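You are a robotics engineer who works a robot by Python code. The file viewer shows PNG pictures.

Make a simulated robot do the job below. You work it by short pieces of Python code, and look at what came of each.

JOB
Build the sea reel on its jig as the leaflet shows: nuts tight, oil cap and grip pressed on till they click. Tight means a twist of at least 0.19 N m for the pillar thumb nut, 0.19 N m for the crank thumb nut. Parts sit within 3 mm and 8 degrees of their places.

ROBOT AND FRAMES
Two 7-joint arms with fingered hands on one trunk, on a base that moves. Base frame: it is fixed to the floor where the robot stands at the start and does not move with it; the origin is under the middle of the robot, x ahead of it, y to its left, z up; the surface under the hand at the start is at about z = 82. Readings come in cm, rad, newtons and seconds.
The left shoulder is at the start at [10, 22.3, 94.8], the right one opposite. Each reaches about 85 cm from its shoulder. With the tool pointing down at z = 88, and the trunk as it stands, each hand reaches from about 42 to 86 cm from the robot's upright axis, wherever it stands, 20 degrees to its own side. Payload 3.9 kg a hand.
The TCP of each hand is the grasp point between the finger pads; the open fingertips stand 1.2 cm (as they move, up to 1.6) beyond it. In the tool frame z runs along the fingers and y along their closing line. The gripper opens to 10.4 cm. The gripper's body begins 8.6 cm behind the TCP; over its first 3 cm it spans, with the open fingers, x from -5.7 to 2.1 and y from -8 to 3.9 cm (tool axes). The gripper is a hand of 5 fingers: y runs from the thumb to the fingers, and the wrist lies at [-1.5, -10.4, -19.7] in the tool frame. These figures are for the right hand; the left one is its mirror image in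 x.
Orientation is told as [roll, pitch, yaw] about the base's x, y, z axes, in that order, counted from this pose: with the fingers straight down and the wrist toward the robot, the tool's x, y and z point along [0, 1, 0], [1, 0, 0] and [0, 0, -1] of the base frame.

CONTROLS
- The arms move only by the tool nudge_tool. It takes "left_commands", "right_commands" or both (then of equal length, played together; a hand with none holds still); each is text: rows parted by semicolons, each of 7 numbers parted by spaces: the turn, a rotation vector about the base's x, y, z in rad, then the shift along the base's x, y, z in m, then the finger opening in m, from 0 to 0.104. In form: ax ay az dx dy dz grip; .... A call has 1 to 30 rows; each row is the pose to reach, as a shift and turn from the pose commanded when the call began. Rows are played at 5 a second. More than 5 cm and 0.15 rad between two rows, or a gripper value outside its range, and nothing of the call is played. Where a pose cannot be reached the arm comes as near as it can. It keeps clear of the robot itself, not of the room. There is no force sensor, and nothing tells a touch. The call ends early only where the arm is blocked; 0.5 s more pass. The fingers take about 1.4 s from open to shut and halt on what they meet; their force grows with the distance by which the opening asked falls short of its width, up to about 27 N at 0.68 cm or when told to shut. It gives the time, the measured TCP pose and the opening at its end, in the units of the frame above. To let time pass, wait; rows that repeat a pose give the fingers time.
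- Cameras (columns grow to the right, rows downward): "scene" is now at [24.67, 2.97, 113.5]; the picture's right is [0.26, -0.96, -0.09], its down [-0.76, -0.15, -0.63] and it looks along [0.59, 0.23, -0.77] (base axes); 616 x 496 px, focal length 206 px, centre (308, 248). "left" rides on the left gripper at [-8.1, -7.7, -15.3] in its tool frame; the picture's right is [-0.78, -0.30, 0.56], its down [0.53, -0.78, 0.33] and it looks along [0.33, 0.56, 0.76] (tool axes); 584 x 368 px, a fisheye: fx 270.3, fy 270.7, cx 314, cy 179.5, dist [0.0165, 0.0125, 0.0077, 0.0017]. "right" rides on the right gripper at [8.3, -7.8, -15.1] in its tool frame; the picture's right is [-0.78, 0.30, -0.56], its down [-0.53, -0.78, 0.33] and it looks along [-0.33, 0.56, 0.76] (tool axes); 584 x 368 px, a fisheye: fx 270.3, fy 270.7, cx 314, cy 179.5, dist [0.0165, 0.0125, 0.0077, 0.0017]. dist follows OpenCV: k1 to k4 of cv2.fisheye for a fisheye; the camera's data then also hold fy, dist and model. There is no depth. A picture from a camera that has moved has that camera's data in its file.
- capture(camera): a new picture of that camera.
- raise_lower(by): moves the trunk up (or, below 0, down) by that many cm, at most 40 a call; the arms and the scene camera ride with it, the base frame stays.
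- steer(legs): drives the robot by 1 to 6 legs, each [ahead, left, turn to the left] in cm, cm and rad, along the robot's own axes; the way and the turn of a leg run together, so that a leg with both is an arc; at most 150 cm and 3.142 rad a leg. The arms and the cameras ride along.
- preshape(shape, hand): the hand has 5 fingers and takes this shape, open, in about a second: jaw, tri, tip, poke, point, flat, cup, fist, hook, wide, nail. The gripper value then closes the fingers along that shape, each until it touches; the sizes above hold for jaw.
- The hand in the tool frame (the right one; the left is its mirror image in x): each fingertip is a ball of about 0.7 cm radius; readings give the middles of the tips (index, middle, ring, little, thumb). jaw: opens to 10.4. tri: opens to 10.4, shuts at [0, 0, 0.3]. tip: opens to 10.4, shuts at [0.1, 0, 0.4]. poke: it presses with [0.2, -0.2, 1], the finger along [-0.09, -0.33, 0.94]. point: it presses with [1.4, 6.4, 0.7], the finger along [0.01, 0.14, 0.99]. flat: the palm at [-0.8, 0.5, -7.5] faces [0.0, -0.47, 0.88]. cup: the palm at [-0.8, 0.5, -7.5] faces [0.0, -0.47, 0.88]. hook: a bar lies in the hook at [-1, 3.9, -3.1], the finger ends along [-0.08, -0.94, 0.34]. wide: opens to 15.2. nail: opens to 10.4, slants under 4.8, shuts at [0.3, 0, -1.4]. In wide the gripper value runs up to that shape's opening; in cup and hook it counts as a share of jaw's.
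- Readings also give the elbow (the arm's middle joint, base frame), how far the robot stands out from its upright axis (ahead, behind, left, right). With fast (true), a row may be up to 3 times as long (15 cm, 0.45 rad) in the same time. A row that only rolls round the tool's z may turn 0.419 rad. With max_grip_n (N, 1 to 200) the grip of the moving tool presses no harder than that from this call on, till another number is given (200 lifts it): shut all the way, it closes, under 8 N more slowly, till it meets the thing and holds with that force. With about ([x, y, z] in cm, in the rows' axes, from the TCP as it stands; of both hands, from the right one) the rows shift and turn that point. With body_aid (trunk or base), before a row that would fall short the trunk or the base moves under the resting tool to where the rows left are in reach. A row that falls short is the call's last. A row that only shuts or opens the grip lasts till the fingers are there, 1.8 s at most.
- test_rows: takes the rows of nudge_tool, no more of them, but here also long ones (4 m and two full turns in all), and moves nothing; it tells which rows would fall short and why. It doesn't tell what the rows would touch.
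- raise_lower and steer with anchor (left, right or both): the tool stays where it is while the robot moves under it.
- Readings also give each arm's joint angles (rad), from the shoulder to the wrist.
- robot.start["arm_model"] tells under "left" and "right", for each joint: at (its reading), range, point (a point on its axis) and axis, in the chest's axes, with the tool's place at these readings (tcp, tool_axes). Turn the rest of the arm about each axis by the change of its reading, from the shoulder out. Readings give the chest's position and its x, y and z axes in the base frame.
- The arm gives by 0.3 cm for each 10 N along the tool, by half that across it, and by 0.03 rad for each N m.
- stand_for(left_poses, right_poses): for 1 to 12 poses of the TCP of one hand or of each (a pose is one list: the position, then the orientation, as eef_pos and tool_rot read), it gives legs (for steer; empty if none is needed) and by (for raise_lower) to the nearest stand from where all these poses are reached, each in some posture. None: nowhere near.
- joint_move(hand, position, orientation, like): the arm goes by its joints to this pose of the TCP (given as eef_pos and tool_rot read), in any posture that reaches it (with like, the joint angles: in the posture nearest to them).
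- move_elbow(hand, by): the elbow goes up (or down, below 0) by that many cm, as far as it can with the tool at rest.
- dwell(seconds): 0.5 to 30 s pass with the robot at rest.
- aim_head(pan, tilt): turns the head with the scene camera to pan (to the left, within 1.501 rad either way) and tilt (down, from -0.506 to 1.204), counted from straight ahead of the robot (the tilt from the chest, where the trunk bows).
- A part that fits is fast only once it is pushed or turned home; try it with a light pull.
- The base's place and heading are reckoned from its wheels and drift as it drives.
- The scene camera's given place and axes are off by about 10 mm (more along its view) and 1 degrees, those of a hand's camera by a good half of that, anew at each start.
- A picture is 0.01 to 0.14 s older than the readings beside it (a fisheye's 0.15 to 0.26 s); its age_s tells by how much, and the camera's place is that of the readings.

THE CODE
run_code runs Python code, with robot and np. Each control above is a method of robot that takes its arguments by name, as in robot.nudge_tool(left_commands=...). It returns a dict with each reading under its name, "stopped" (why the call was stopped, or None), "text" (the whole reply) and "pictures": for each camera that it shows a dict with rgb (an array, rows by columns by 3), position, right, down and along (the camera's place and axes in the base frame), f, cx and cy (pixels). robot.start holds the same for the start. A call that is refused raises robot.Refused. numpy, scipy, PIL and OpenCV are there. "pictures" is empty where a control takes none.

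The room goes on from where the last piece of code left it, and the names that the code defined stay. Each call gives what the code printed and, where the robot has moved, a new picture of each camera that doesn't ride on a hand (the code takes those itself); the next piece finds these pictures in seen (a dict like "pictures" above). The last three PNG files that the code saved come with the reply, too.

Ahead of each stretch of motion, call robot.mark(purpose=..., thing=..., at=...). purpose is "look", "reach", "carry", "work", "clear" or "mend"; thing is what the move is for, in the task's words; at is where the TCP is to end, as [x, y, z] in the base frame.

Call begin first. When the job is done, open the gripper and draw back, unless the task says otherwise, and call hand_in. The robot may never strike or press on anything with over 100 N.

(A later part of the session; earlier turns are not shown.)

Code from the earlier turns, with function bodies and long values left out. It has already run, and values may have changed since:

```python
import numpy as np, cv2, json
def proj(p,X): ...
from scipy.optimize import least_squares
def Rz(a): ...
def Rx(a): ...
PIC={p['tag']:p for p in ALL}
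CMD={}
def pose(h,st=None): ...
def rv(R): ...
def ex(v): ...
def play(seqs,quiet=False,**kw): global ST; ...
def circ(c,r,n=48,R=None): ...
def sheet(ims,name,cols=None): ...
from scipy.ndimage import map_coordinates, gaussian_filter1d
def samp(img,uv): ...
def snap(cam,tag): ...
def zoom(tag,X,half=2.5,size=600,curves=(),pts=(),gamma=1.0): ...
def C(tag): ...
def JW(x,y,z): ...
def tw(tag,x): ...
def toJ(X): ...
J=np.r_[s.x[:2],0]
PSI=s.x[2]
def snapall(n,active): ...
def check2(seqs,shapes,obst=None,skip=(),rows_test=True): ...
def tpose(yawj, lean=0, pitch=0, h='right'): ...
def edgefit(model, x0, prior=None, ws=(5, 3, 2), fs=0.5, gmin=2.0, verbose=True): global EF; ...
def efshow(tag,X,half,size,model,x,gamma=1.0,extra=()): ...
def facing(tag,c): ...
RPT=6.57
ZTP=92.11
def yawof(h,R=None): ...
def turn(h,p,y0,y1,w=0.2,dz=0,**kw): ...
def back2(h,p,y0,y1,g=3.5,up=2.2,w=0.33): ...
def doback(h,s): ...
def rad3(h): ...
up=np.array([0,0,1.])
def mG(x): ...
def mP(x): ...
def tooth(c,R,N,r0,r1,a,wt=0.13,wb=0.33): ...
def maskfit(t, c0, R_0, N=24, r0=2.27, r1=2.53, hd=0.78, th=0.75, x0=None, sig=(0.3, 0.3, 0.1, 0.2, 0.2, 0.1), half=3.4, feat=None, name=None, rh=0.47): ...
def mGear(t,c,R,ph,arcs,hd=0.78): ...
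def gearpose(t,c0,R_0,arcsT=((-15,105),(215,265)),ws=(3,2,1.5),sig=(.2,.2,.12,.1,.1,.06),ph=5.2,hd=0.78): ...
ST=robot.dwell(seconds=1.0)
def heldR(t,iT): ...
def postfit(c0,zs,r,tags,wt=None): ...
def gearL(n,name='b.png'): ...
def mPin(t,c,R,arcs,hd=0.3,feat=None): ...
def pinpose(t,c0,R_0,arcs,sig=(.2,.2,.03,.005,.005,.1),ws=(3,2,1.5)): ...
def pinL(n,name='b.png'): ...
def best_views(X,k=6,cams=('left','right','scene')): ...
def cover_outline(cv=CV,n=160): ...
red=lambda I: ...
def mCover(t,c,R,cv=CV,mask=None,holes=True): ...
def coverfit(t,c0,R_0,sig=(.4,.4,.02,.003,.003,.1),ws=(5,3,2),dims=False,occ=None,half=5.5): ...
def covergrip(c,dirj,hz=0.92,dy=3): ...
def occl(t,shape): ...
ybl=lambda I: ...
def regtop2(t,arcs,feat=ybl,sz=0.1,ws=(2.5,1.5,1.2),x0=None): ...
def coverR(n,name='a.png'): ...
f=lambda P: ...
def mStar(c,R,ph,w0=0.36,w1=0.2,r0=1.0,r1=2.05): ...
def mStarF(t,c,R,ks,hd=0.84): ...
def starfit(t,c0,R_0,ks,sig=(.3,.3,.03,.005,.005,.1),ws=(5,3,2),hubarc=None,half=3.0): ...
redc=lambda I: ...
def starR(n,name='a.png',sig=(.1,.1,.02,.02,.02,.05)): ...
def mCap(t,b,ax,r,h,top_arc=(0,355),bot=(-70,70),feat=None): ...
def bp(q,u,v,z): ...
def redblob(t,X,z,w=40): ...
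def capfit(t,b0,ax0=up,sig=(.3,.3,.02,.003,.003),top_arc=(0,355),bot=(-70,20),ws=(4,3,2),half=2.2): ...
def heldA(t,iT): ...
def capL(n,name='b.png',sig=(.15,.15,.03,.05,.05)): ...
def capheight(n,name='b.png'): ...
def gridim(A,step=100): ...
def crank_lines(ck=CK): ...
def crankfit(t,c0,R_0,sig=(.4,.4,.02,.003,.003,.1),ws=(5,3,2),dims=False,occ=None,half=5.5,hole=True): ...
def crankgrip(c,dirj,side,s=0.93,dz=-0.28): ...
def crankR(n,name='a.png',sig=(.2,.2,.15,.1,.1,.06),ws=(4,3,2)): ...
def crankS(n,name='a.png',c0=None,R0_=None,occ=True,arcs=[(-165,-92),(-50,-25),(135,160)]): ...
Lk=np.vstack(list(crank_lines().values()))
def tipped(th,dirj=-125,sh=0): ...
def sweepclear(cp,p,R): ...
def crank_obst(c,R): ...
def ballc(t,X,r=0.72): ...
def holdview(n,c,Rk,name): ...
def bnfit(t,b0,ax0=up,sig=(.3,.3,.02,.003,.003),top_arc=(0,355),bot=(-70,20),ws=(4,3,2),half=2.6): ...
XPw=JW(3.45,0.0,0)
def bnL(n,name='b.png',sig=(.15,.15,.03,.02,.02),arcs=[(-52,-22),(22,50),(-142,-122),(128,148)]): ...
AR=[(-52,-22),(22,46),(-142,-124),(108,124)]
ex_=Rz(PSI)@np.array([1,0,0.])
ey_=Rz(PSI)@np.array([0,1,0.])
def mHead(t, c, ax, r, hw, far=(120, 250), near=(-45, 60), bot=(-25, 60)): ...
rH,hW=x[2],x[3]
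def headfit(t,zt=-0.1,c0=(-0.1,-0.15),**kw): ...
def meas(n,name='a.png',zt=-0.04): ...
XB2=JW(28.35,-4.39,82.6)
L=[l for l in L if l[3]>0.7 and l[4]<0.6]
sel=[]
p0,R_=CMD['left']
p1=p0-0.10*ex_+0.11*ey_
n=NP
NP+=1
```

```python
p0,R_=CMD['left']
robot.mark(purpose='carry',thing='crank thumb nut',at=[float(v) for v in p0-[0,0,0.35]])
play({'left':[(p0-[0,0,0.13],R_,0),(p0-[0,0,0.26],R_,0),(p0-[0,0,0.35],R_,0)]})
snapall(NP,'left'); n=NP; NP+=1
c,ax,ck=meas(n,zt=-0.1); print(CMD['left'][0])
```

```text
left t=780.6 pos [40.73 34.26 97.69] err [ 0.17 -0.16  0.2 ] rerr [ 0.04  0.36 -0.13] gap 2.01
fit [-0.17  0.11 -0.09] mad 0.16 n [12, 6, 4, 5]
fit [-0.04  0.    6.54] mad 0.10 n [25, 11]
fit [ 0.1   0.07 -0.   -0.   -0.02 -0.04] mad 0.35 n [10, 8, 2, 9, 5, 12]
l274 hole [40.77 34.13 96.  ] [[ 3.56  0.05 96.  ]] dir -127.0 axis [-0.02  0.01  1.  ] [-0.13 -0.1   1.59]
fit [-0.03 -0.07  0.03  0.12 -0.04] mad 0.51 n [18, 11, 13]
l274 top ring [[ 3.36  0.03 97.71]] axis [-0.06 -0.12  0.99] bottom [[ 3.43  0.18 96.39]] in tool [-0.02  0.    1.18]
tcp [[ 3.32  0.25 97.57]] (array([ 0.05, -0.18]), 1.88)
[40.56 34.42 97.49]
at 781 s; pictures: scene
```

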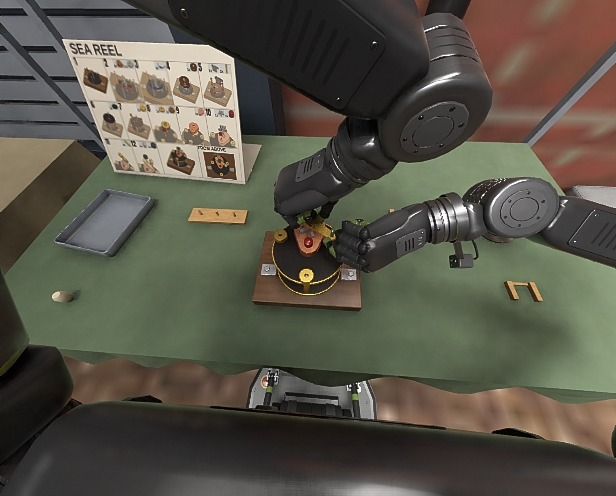

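View /workdir/runs/start0/a.png

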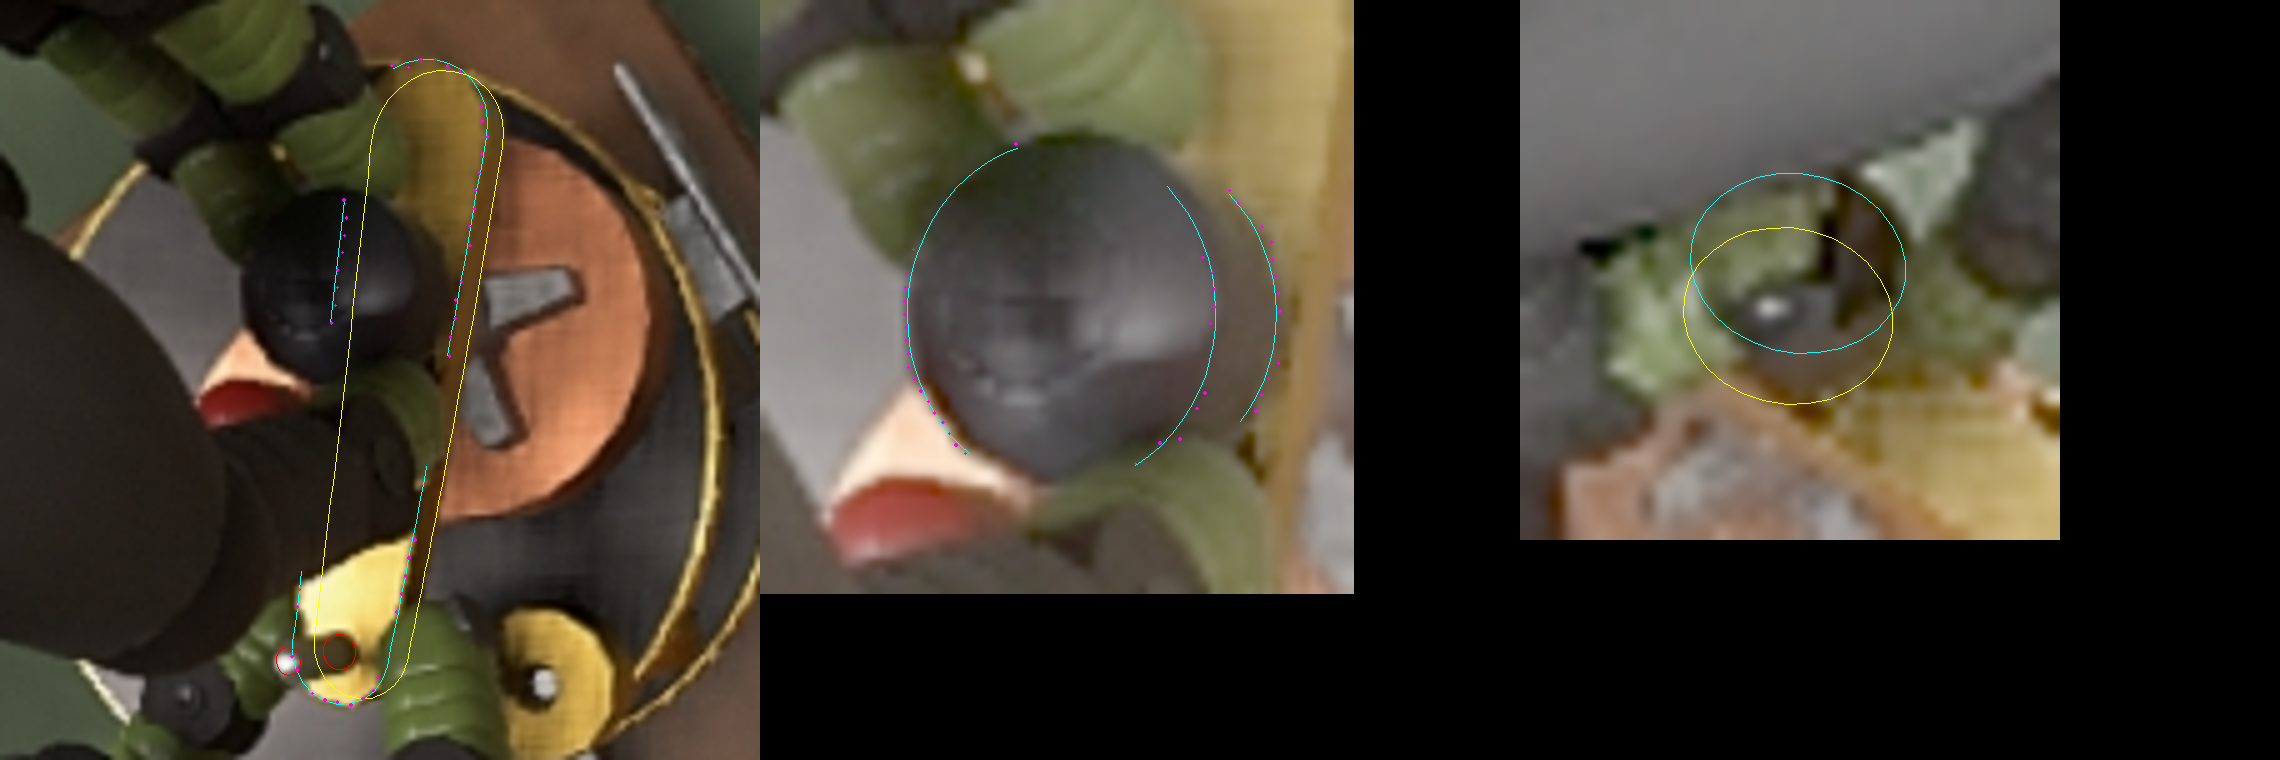

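```python
p0,R_=CMD['left']; pK=JW(3.43,0.21,97.45)
tilt=rv(R_@tpose(85,h='left').T); print(np.degrees(tilt),toJ(p0))
s=[]; ys=85-np.cumsum([4,7,7.5,7.5,7.5,7.5,7.5,7.5])
for k,y in enumerate(ys):
    a=(k+1)/len(ys); s.append((p0+(pK-p0)*a,Rz(np.radians(y-85))@ex(tilt*(1-a))@tpose(85,h='left'),0))
y0=ys[-1]; N=int(np.ceil(np.radians(y0+235)/0.2)); wt=np.ones(N); wt[0]=0.8; wt[-1]=0.6; cs=np.cumsum(wt)/wt.sum()
s+=[(pK-[0,0,0.05*a],tpose(y0+(-235-y0)*a,h='left'),0) for a in cs]
check2({'left':s},{'left':('tri',2.0,True),'right':('tip',1.05,True)},skip=('post','crank','kpin'))
print(len(s),max(np.linalg.norm(rv(s[i+1][1]@s[i][1].T)) for i in range(7)))
```

```text
[-2.31 -5.3   0.  ] [[ 3.39  0.37 97.49]]
32 rows {'left': (1.07, 'shub', 'ttip', 30), 'right': (99,), 'both': (1.4, 28)}
every row is in reach
32 0.131505030471561
at 781 s; pictures: scene
```

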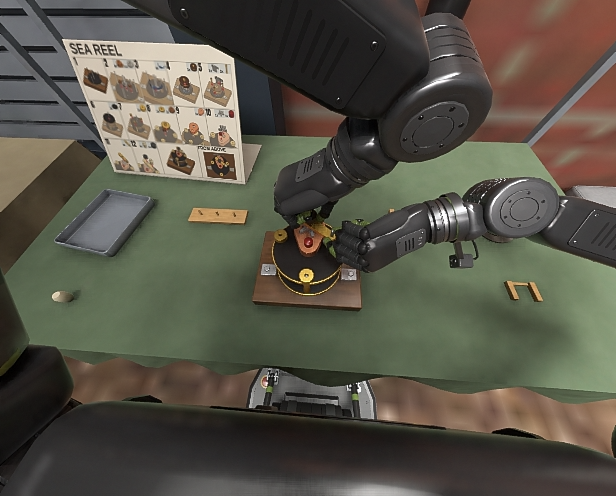

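```python
s=s[:8]; N=22; wt=np.ones(N); wt[0]=0.8; wt[-1]=0.6; cs=np.cumsum(wt)/wt.sum()
s+=[(pK-[0,0,0.05*a],tpose(y0+(-235-y0)*a,h='left'),0) for a in cs]
robot.mark(purpose='work',thing='crank thumb nut',at=[float(v) for v in s[-1][0]])
play({'left':s})
snapall(NP,'left'); n=NP; NP+=1
print(rad3('left'),ST['left_fingertips'],'right',pose('right')[0],ST['right_finger_gap'],ST['right_fingertips'][0],ST['right_fingertips'][4])
t='l%d'%n
cv=[(circ(J+[0,0,ZTP],RPT,90),'red'),(XPw+[0,0,96.0]+Lk@Rz(PSI+np.radians(-125)).T,'cyan')]
sheet([zoom(t,XPw+[0,0,95],8,900,curves=cv,gamma=0.7),zoom(t,tw(t,np.array([0,0,0.6])),2.0,640,gamma=0.45),zoom('s%d'%n,XPw+[0,0,96.5],5,640,gamma=0.6)],'a.png')
```

```text
left t=787.0 pos [40.67 34.14 97.48] err [ 0.05 -0.12  0.08] rerr [ 0.13  0.44 -0.24] gap 2.02
(array([ 0.13, -0.11]), 1.83) [[-0.81, 1.46, 0.4], [0.95, 1.53, 0.33], [2.55, -0.38, -6.66], [3.63, -0.61, -6.98], [-0.01, -1.93, 0.16]] right [38.57 29.54 95.96] 1.06 [0.05, 1.2, 0.34] [-0.02, -1.1, 0.3]
at 787 s; pictures: scene
```

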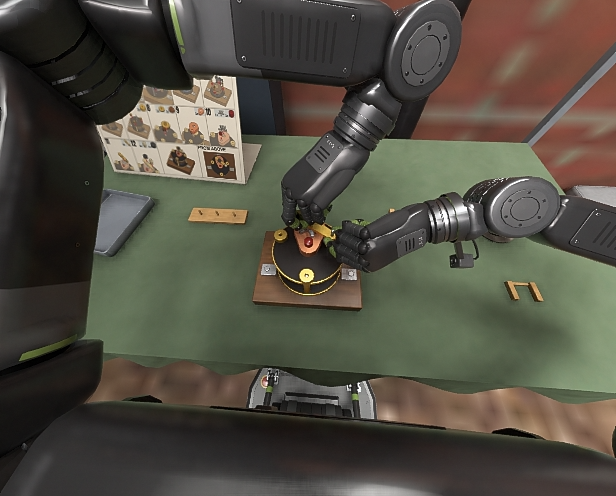

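View /workdir/runs/start0/a.png

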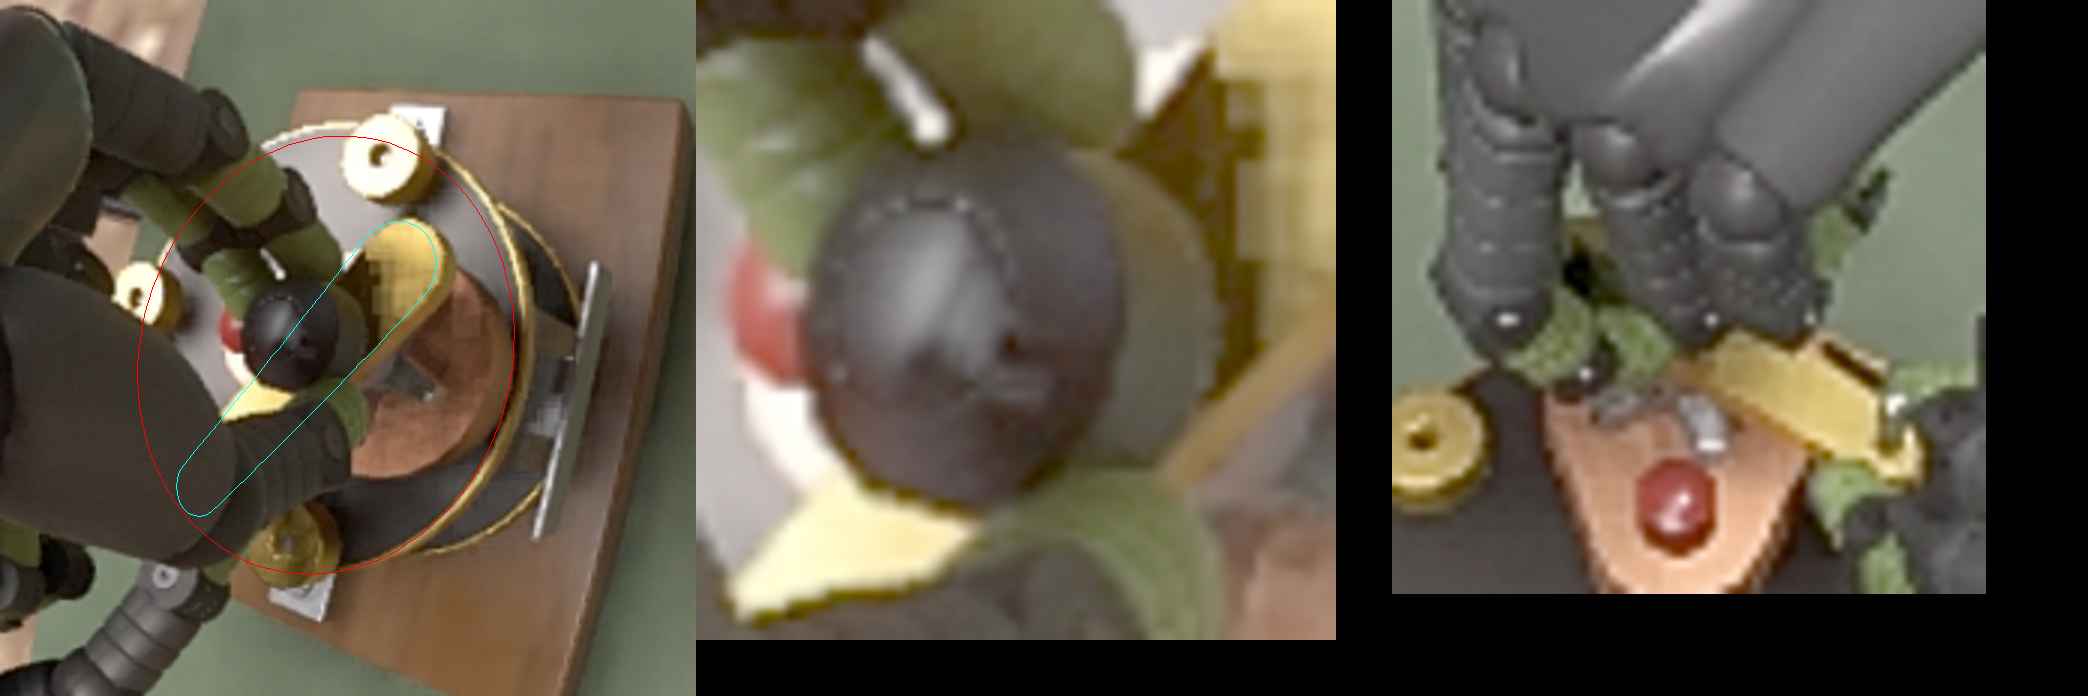

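```python
pK=JW(3.43,0.21,97.40)
s=back2('left',pK,-235,85,3.4,0.9,0.33)
check2({'left':s},{'left':('tri',3.4,False),'right':('tip',1.05,True)},skip=('post','crank'))
robot.mark(purpose='work',thing='crank thumb nut',at=[float(v) for v in pK])
ok=doback('left',s)
robot.dwell(seconds=0.5) if False else None
snapall(NP,'left'); n=NP; NP+=1
c,ax,ck=meas(n,zt=0.0); print('right',pose('right')[0],ST['right_finger_gap'])
```

```text
25 rows {'left': (1.4, 'shub', 'ttip', 22), 'right': (99,), 'both': (1.3, 24)}
every row is in reach
regrip 794.4 [ 0.1  -0.17  0.03] [[-0.95, 1.54, 0.41], [0.83, 1.56, 0.36], [-0.04, -1.97, 0.3]] OK
fit [-0.13 -0.01 -0.06] mad 0.20 n [12, 9, 6, 6]
fit [-0.06 -0.03  6.54] mad 0.10 n [25, 11]
fit [-0.03  0.14 -0.    0.01  0.    0.  ] mad 0.47 n [11, 6, 2, 7, 5, 12]
l276 hole [40.64 34.2  96.  ] [[ 3.44  0.14 96.  ]] dir -124.9 axis [ 0.   -0.01  1.  ] [-0.08  0.09  1.36]
fit [-0.16  0.13  0.   -0.19 -0.03] mad 0.42 n [16, 14, 10]
l276 top ring [[ 3.3   0.05 97.36]] axis [0.01 0.19 0.98] bottom [[ 3.29 -0.2  96.06]] in tool [ 0.04 -0.26  1.31]
tcp [[ 3.36  0.05 97.36]] (array([-0.04, -0.1 ]), 1.87)
right [38.62 29.52 95.91] 1.05
at 794 s; pictures: scene
```

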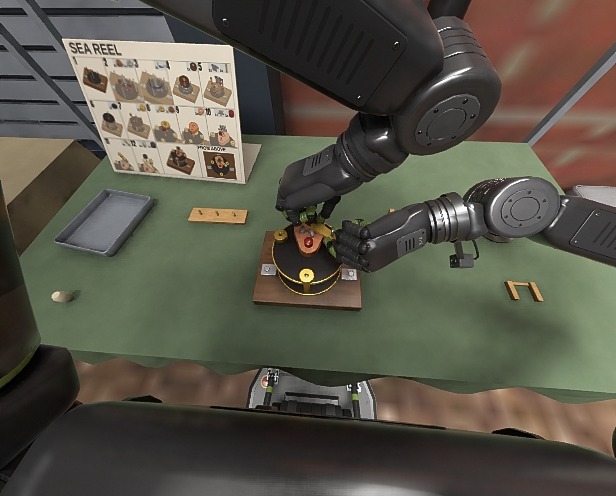

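View /workdir/runs/start0/a.png

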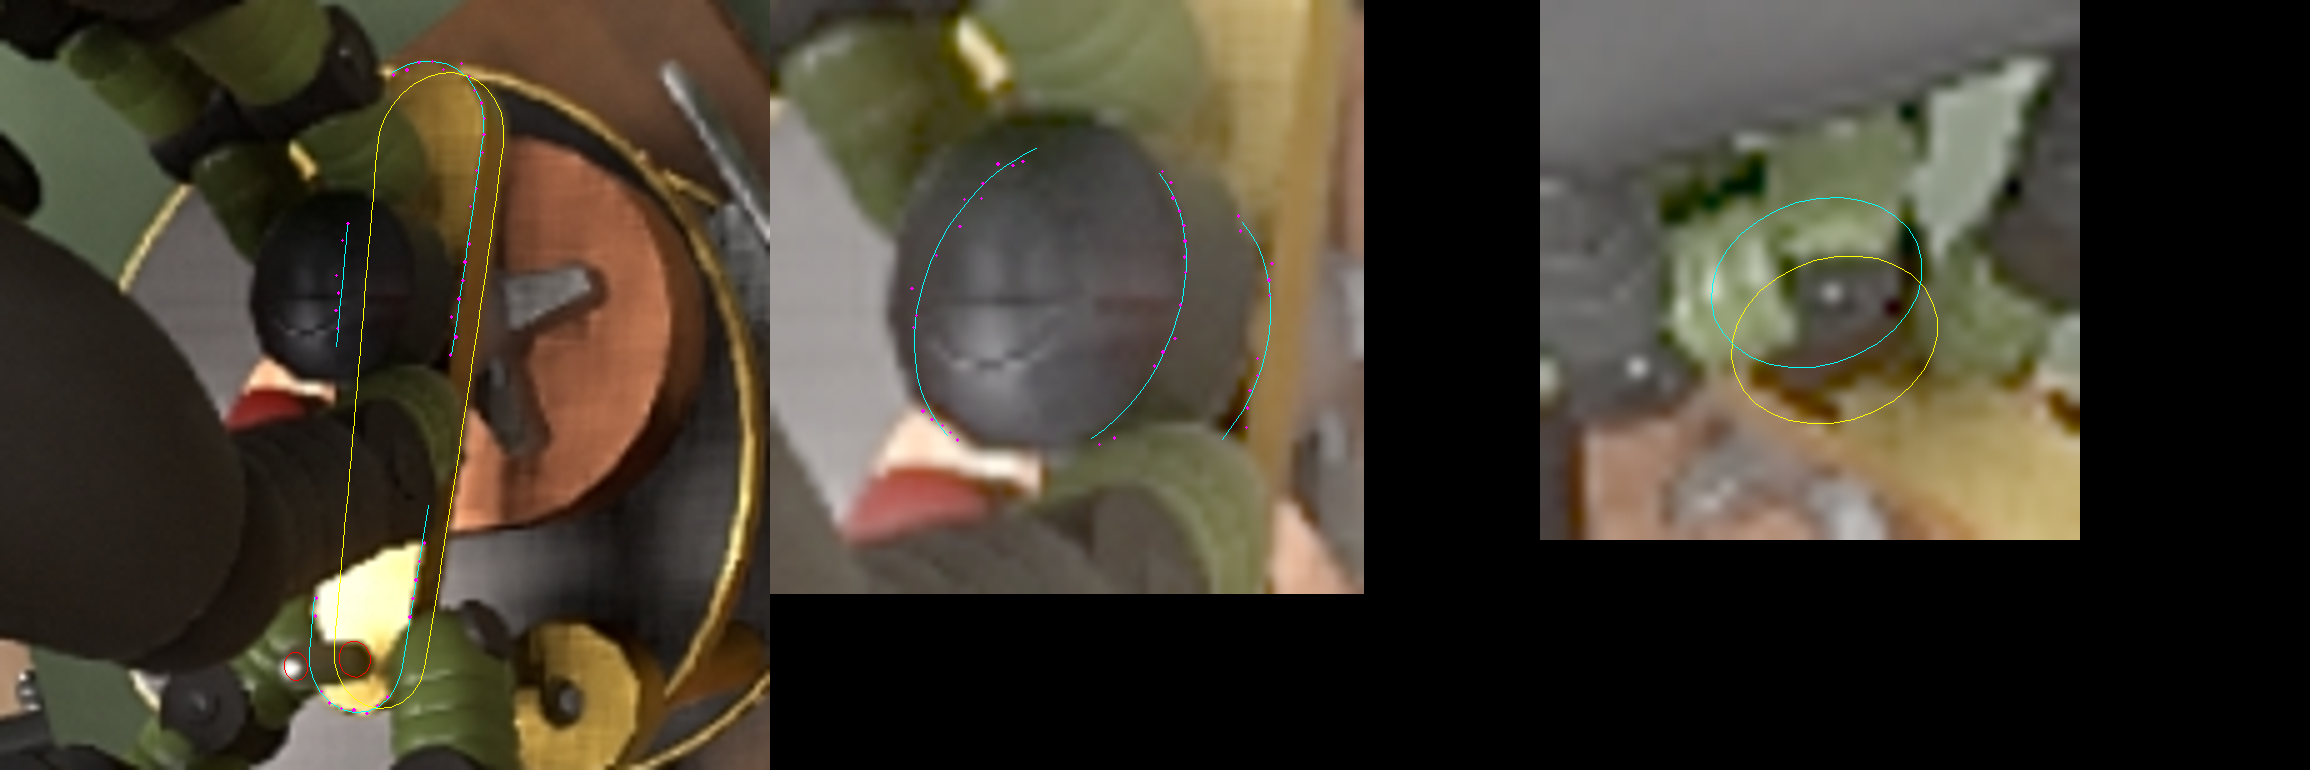

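```python
XN=JW(3.44,0.08,0)
def nutz(t,z0=97.6,size=520):
    a=np.radians(facing(t,XN+[0,0,97])); lat=np.array([-np.sin(a),np.cos(a),0])
    best=None
    m=lambda x:mHead(t,XN+[0,0,x[0]]+x[1]*lat,up,rH,hW,far=(135,235),near=(-35,50),bot=(-5,55))[:2]
    x=edgefit(lambda x:m(x)[:1],[z0,0],prior=lambda x:[(x[0]-z0)/1,x[1]/.1],ws=(6,3),gmin=2,verbose=False)
    x=edgefit(m,x,prior=lambda x:[(x[0]-z0)/1,x[1]/.1],ws=(2,1.5),gmin=0.6,verbose=False)
    print(t,'top ring z %.2f (bottom %.2f) lat %.2f'%(x[0],x[0]-1.33,x[1]))
    return x,efshow(t,XN+[0,0,97.0],2.1,size,m,x,gamma=0.45)
sheet([nutz('l273',97.95)[1],nutz('l274',97.7)[1],nutz('l276',97.6)[1]],'a.png')
```

```text
l273 top ring z 98.03 (bottom 96.70) lat 0.01
l274 top ring z 97.83 (bottom 96.50) lat -0.02
l276 top ring z 97.72 (bottom 96.39) lat -0.04
at 794 s; pictures: a.png
```

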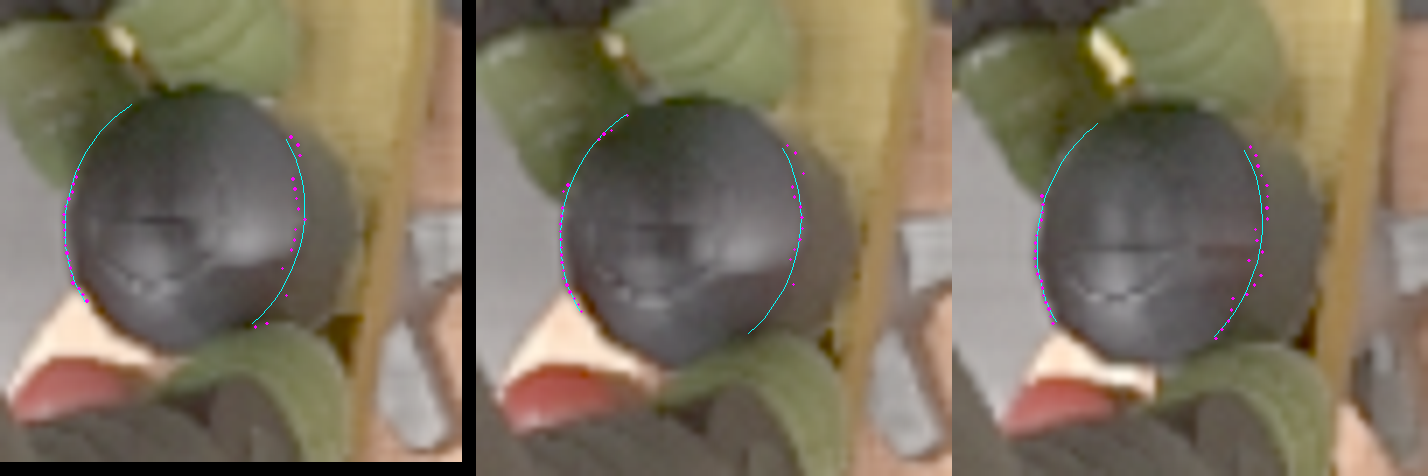

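View /workdir/runs/start0/a.png

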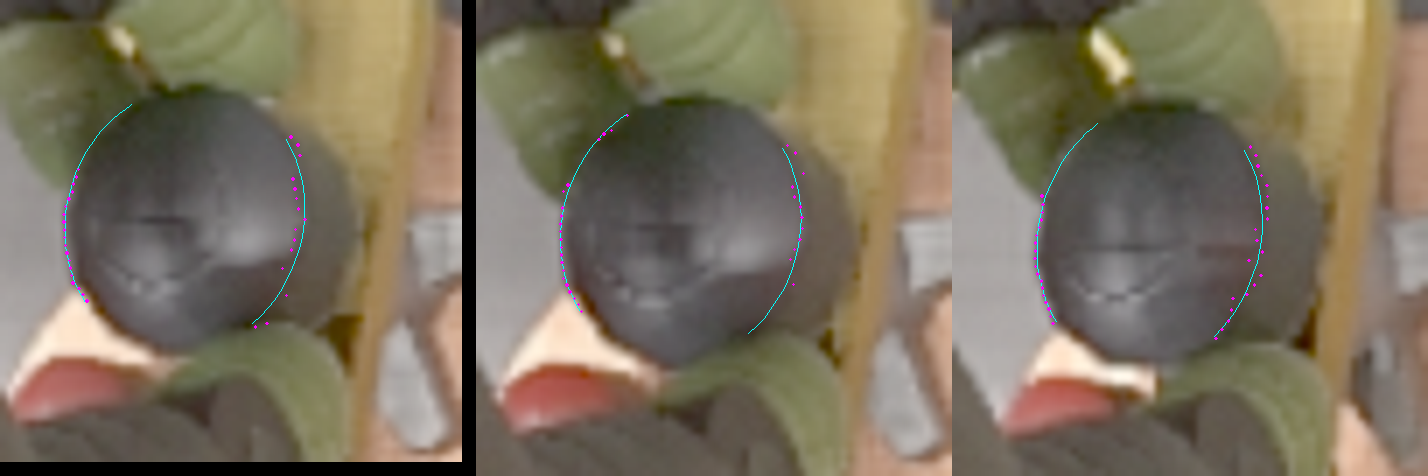

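```python
def cycle(z0,z1,zexp):
    global NP
    p=JW(3.44,0.21,z0); robot.mark(purpose='work',thing='crank thumb nut',at=[float(v) for v in JW(3.44,0.21,z1)])
    turn('left',p,85,-235,0.2,z1-z0)
    r=rad3('left'); print('end',r,'right',pose('right')[0],ST['right_finger_gap'])
    snap('left','l%de'%NP)
    if ST['stopped'] or r[1]<1.6 or ST['right_finger_gap']<0.85: print('HALT'); return False
    ok=doback('left',back2('left',JW(3.44,0.21,z1),-235,85,3.4,0.9,0.33))
    snapall(NP,'left'); n=NP; NP+=1; t='l%d'%n
    im0=regtop2(t,AR,feat=redc,ws=(6,3,1.5))
    ck,R,iT_,im0=crankfit(t,XPw+[0,0,96.0],Rz(PSI+np.radians(-125)),sig=(.2,.2,.01,.02,.02,.05),ws=(3,2,1.5),occ=occl(t,'tri'),half=5.0,hole=False)
    x,im=nutz(t,zexp,700); sheet([im0,im],'a.png'); return ok
cycle(97.40,97.36,97.6)
```

```text
left t=800.7 pos [40.66 34.15 97.45] err [ 0.03 -0.11  0.09] rerr [-0.08  0.41 -0.07] gap 1.9
end (array([ 0.07, -0.1 ]), 1.88) right [38.61 29.51 95.94] 1.06
regrip 808.2 [ 0.06 -0.17  0.06] [[-0.89, 1.52, 0.33], [0.76, 1.63, 0.33], [-0.04, -1.97, 0.3]] OK
fit [-0.11  0.06 -0.07] mad 0.15 n [12, 8, 6, 5]
fit [-0.04  0.15 -0.   -0.   -0.02  0.01] mad 0.56 n [10, 5, 2, 7, 4, 11]
l277 hole [40.63 34.21 96.  ] [[ 3.43  0.16 96.  ]] dir -124.3 axis [-0.02  0.01  1.  ] [0.01 0.07 1.31]
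l277 top ring z 97.61 (bottom 96.28) lat -0.02
at 808 s; pictures: scene, a.png
```

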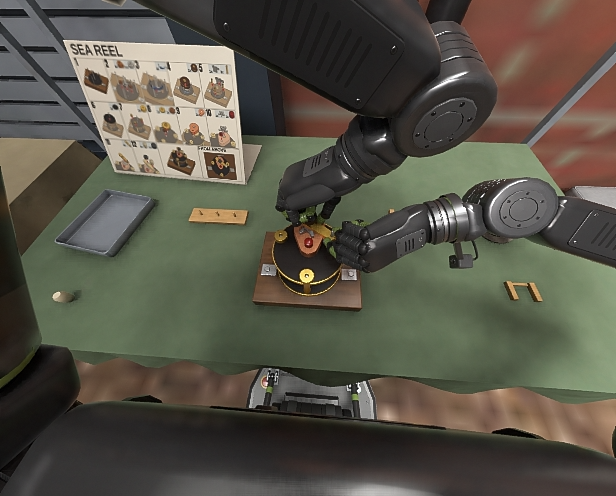

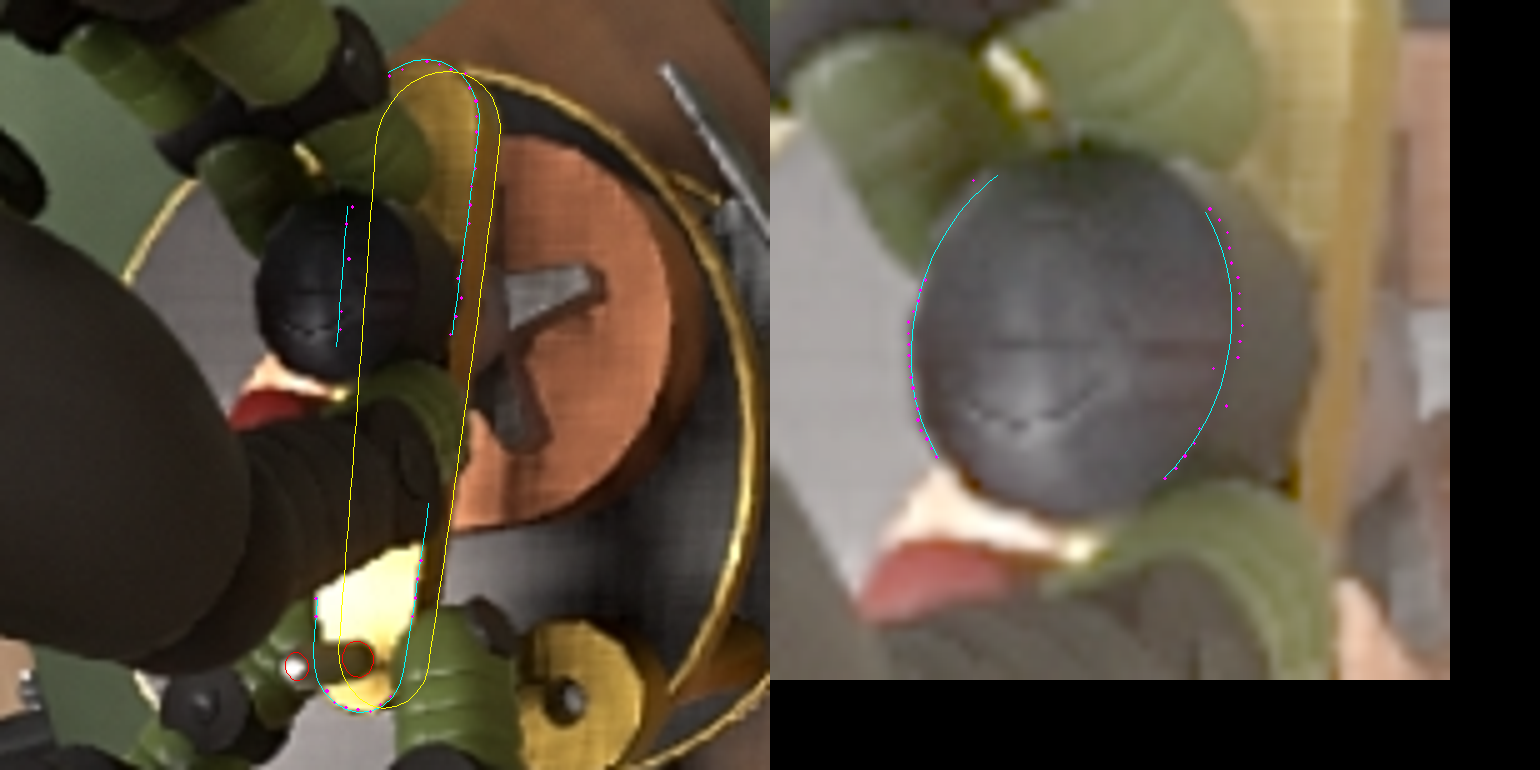

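View /workdir/runs/start0/a.png

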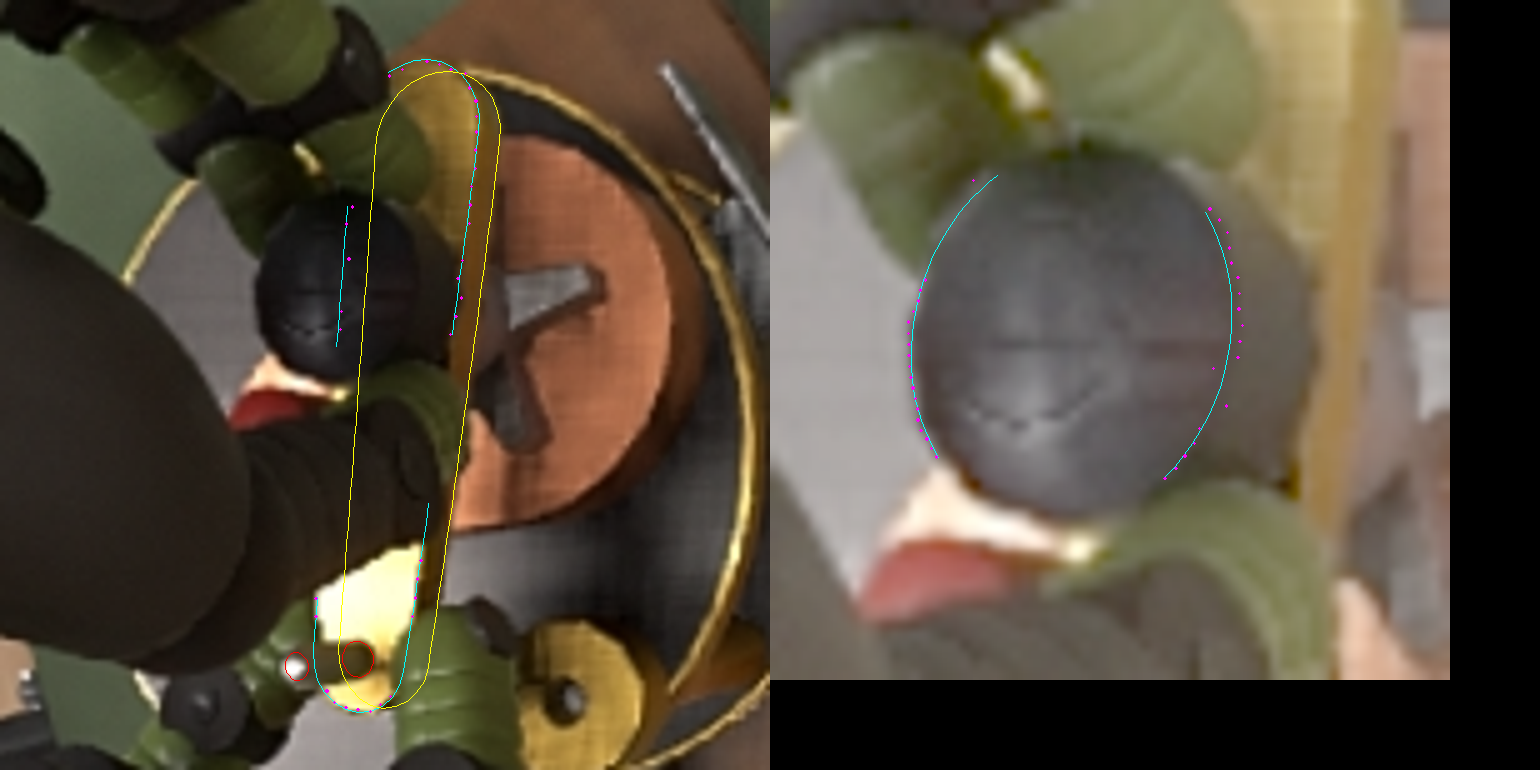

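```python
cycle(97.36,97.34,97.5)
```

```text
left t=814.6 pos [40.67 34.14 97.37] err [ 0.04 -0.12  0.03] rerr [ 0.13  0.36 -0.24] gap 1.91
end (array([ 0.07, -0.09]), 1.88) right [38.61 29.52 95.94] 0.98
regrip 822.4 [ 0.07 -0.03  0.11] [[-0.86, 1.65, 0.33], [0.78, 1.54, 0.26], [-0.04, -1.97, 0.3]] OK
fit [-0.21 -0.01 -0.13] mad 0.19 n [12, 8, 6, 6]
fit [-0.03  0.14 -0.    0.01  0.    0.01] mad 0.37 n [11, 4, 2, 7, 5, 12]
l278 hole [40.64 34.2  96.  ] [[ 3.44  0.15 96.  ]] dir -124.6 axis [-0.   -0.01  1.  ] [-0.13  0.02  1.28]
l278 top ring z 97.52 (bottom 96.19) lat -0.02
at 822 s; pictures: scene, a.png
```

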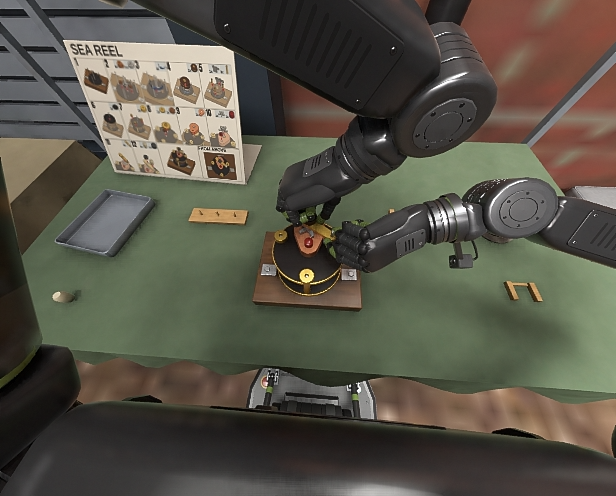

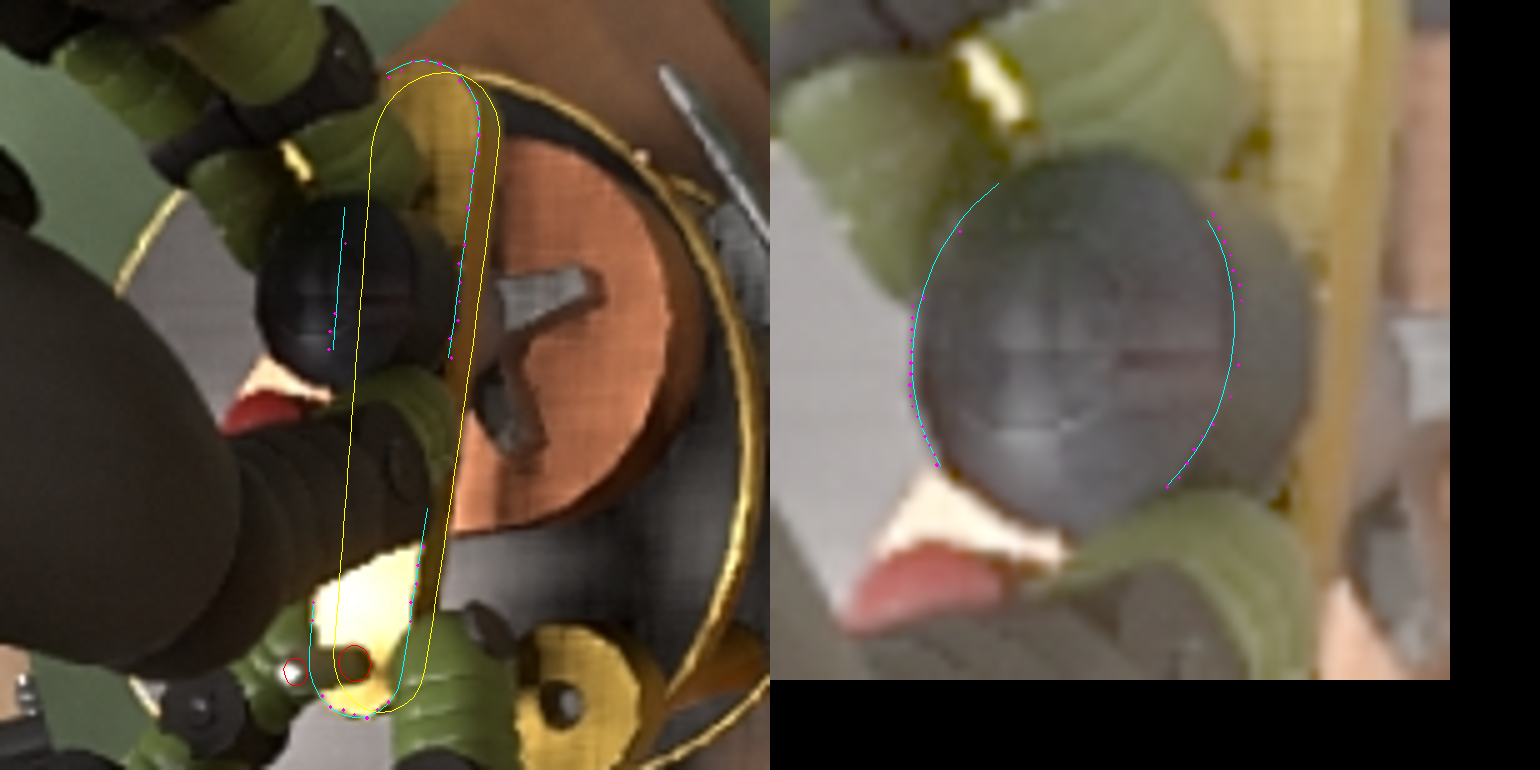

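```python
def poly12(c,r,ph,a0,a1,n):
    a=np.radians(np.linspace(a0,a1,n)); rel=((a-np.radians(ph+9.37))%(np.pi/6))-np.pi/12
    rr=r*np.cos(np.pi/12)/np.cos(rel); return c+np.c_[rr*np.cos(a),rr*np.sin(a),0*a]
def bphase(t,c,rng=(140,245),r=1.26):
    q=C(t); a=np.radians(facing(t,c)+np.linspace(*rng,120)); rr=r+np.linspace(-0.22,0.22,45)
    D=np.c_[np.cos(a),np.sin(a),0*a]; I=samp(q['rgb'],proj(q,(c+D[:,None]*rr[None,:,None]).reshape(-1,3)).reshape(len(a),len(rr),2)).astype(float)
    L=np.sqrt(I.sum(2)+3); G=np.maximum(np.gradient(gaussian_filter1d(L,2,axis=1),axis=1),0); w=G.max(1); G=np.maximum(G-0.5*w[:,None],0); re=(G*rr).sum(1)/(G.sum(1)+1e-9)
    am=a-a.mean(); A=np.c_[np.cos(12*a),np.sin(12*a),np.ones_like(a),am,am**2,am**3]; ww=np.minimum(w/np.median(w),1)
    s=least_squares(lambda x:(A@x-re)*ww,np.linalg.lstsq(A,re,rcond=None)[0],loss='cauchy',f_scale=0.012).x
    return round(float((np.degrees(np.arctan2(s[1],s[0]))/12-9.37)%30),1),round(float(np.hypot(s[0],s[1])),3)
def nutc(t,z0):
    m=lambda x:mHead(t,XN+[x[0],x[1],z0],up,rH,hW,far=(135,240),near=(-35,50))[:2]
    x=edgefit(lambda x:m(x)[:1],[0,0],prior=lambda x:x/.2,ws=(6,3),gmin=2,verbose=False)
    x=edgefit(m,x,prior=lambda x:x/.2,ws=(2,1.5),gmin=0.6,verbose=False); return XN+[x[0],x[1],z0]
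ims=[]
for t,z in [('l276',97.72),('l277e',97.61),('l277',97.61),('l278e',97.52),('l278',97.52)]:
    c=nutc(t,z); ph=bphase(t,c); print(t,toJ(c),ph,'yaw',round(yawof('left',PIC[t]['tool'][1]),1),PIC[t].get('age_s'))
    ims.append(zoom(t,c-[0,0,0.4],1.9,460,curves=[(poly12(c,1.42,ph[0],0,360,145),'red')],gamma=0.45))
sheet(ims,'a.png')
```

```text
l276 [[ 3.4   0.04 97.72]] (7.7, 0.021) yaw 85.0 0.182
l277e [[ 3.46 -0.   97.61]] (24.7, 0.018) yaw 125.0 0.185
l277 [[ 3.43  0.06 97.61]] (1.3, 0.014) yaw 84.8 0.205
l278e [[ 3.53 -0.02 97.52]] (7.7, 0.009) yaw 124.9 0.201
l278 [[ 3.42  0.06 97.52]] (14.9, 0.016) yaw 84.9 0.184
at 822 s; pictures: none, as the robot has not moved
```

View /workdir/runs/start0/a.png

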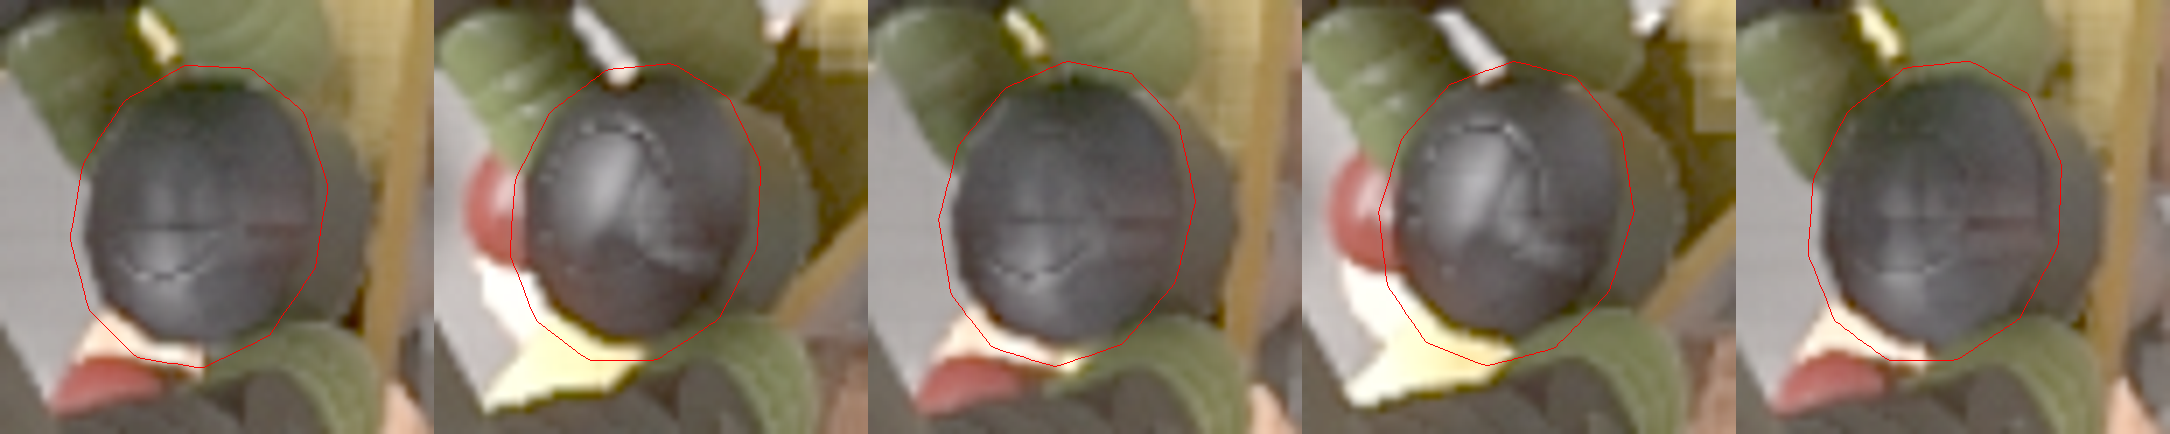

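```python
cycle(97.34,97.32,97.42)
n=NP-1
for t,z in [('l%de'%n,97.42),('l%d'%n,97.42)]:
    c=nutc(t,z); print(t,toJ(c),bphase(t,c))
```

```text
left t=828.6 pos [40.69 34.22 97.35] err [ 0.06 -0.04  0.03] rerr [ 0.21  0.28 -0.24] gap 1.98
end (array([ 0.02, -0.08]), 1.81) right [38.59 29.57 95.98] 1.16
regrip 835.9 [ 0.13 -0.21 -0.01] [[-0.99, 1.66, 0.37], [0.84, 1.63, 0.44], [-0.02, -1.8, 0.35]] OK
fit [-0.23 -0.01 -0.04] mad 0.18 n [12, 9, 6, 5]
fit [-0.06  0.15 -0.    0.01 -0.01  0.02] mad 0.37 n [11, 6, 2, 8, 5, 9]
l279 hole [40.62 34.21 96.  ] [[ 3.42  0.16 96.  ]] dir -124.1 axis [-0.01 -0.    1.  ] [-0.07  0.17  1.3 ]
l279 top ring z 97.48 (bottom 96.15) lat 0.03
l279e [[ 3.56  0.04 97.42]] (0.8, 0.015)
l279 [[ 3.42  0.06 97.42]] (3.5, 0.004)
at 836 s; pictures: scene, a.png
```

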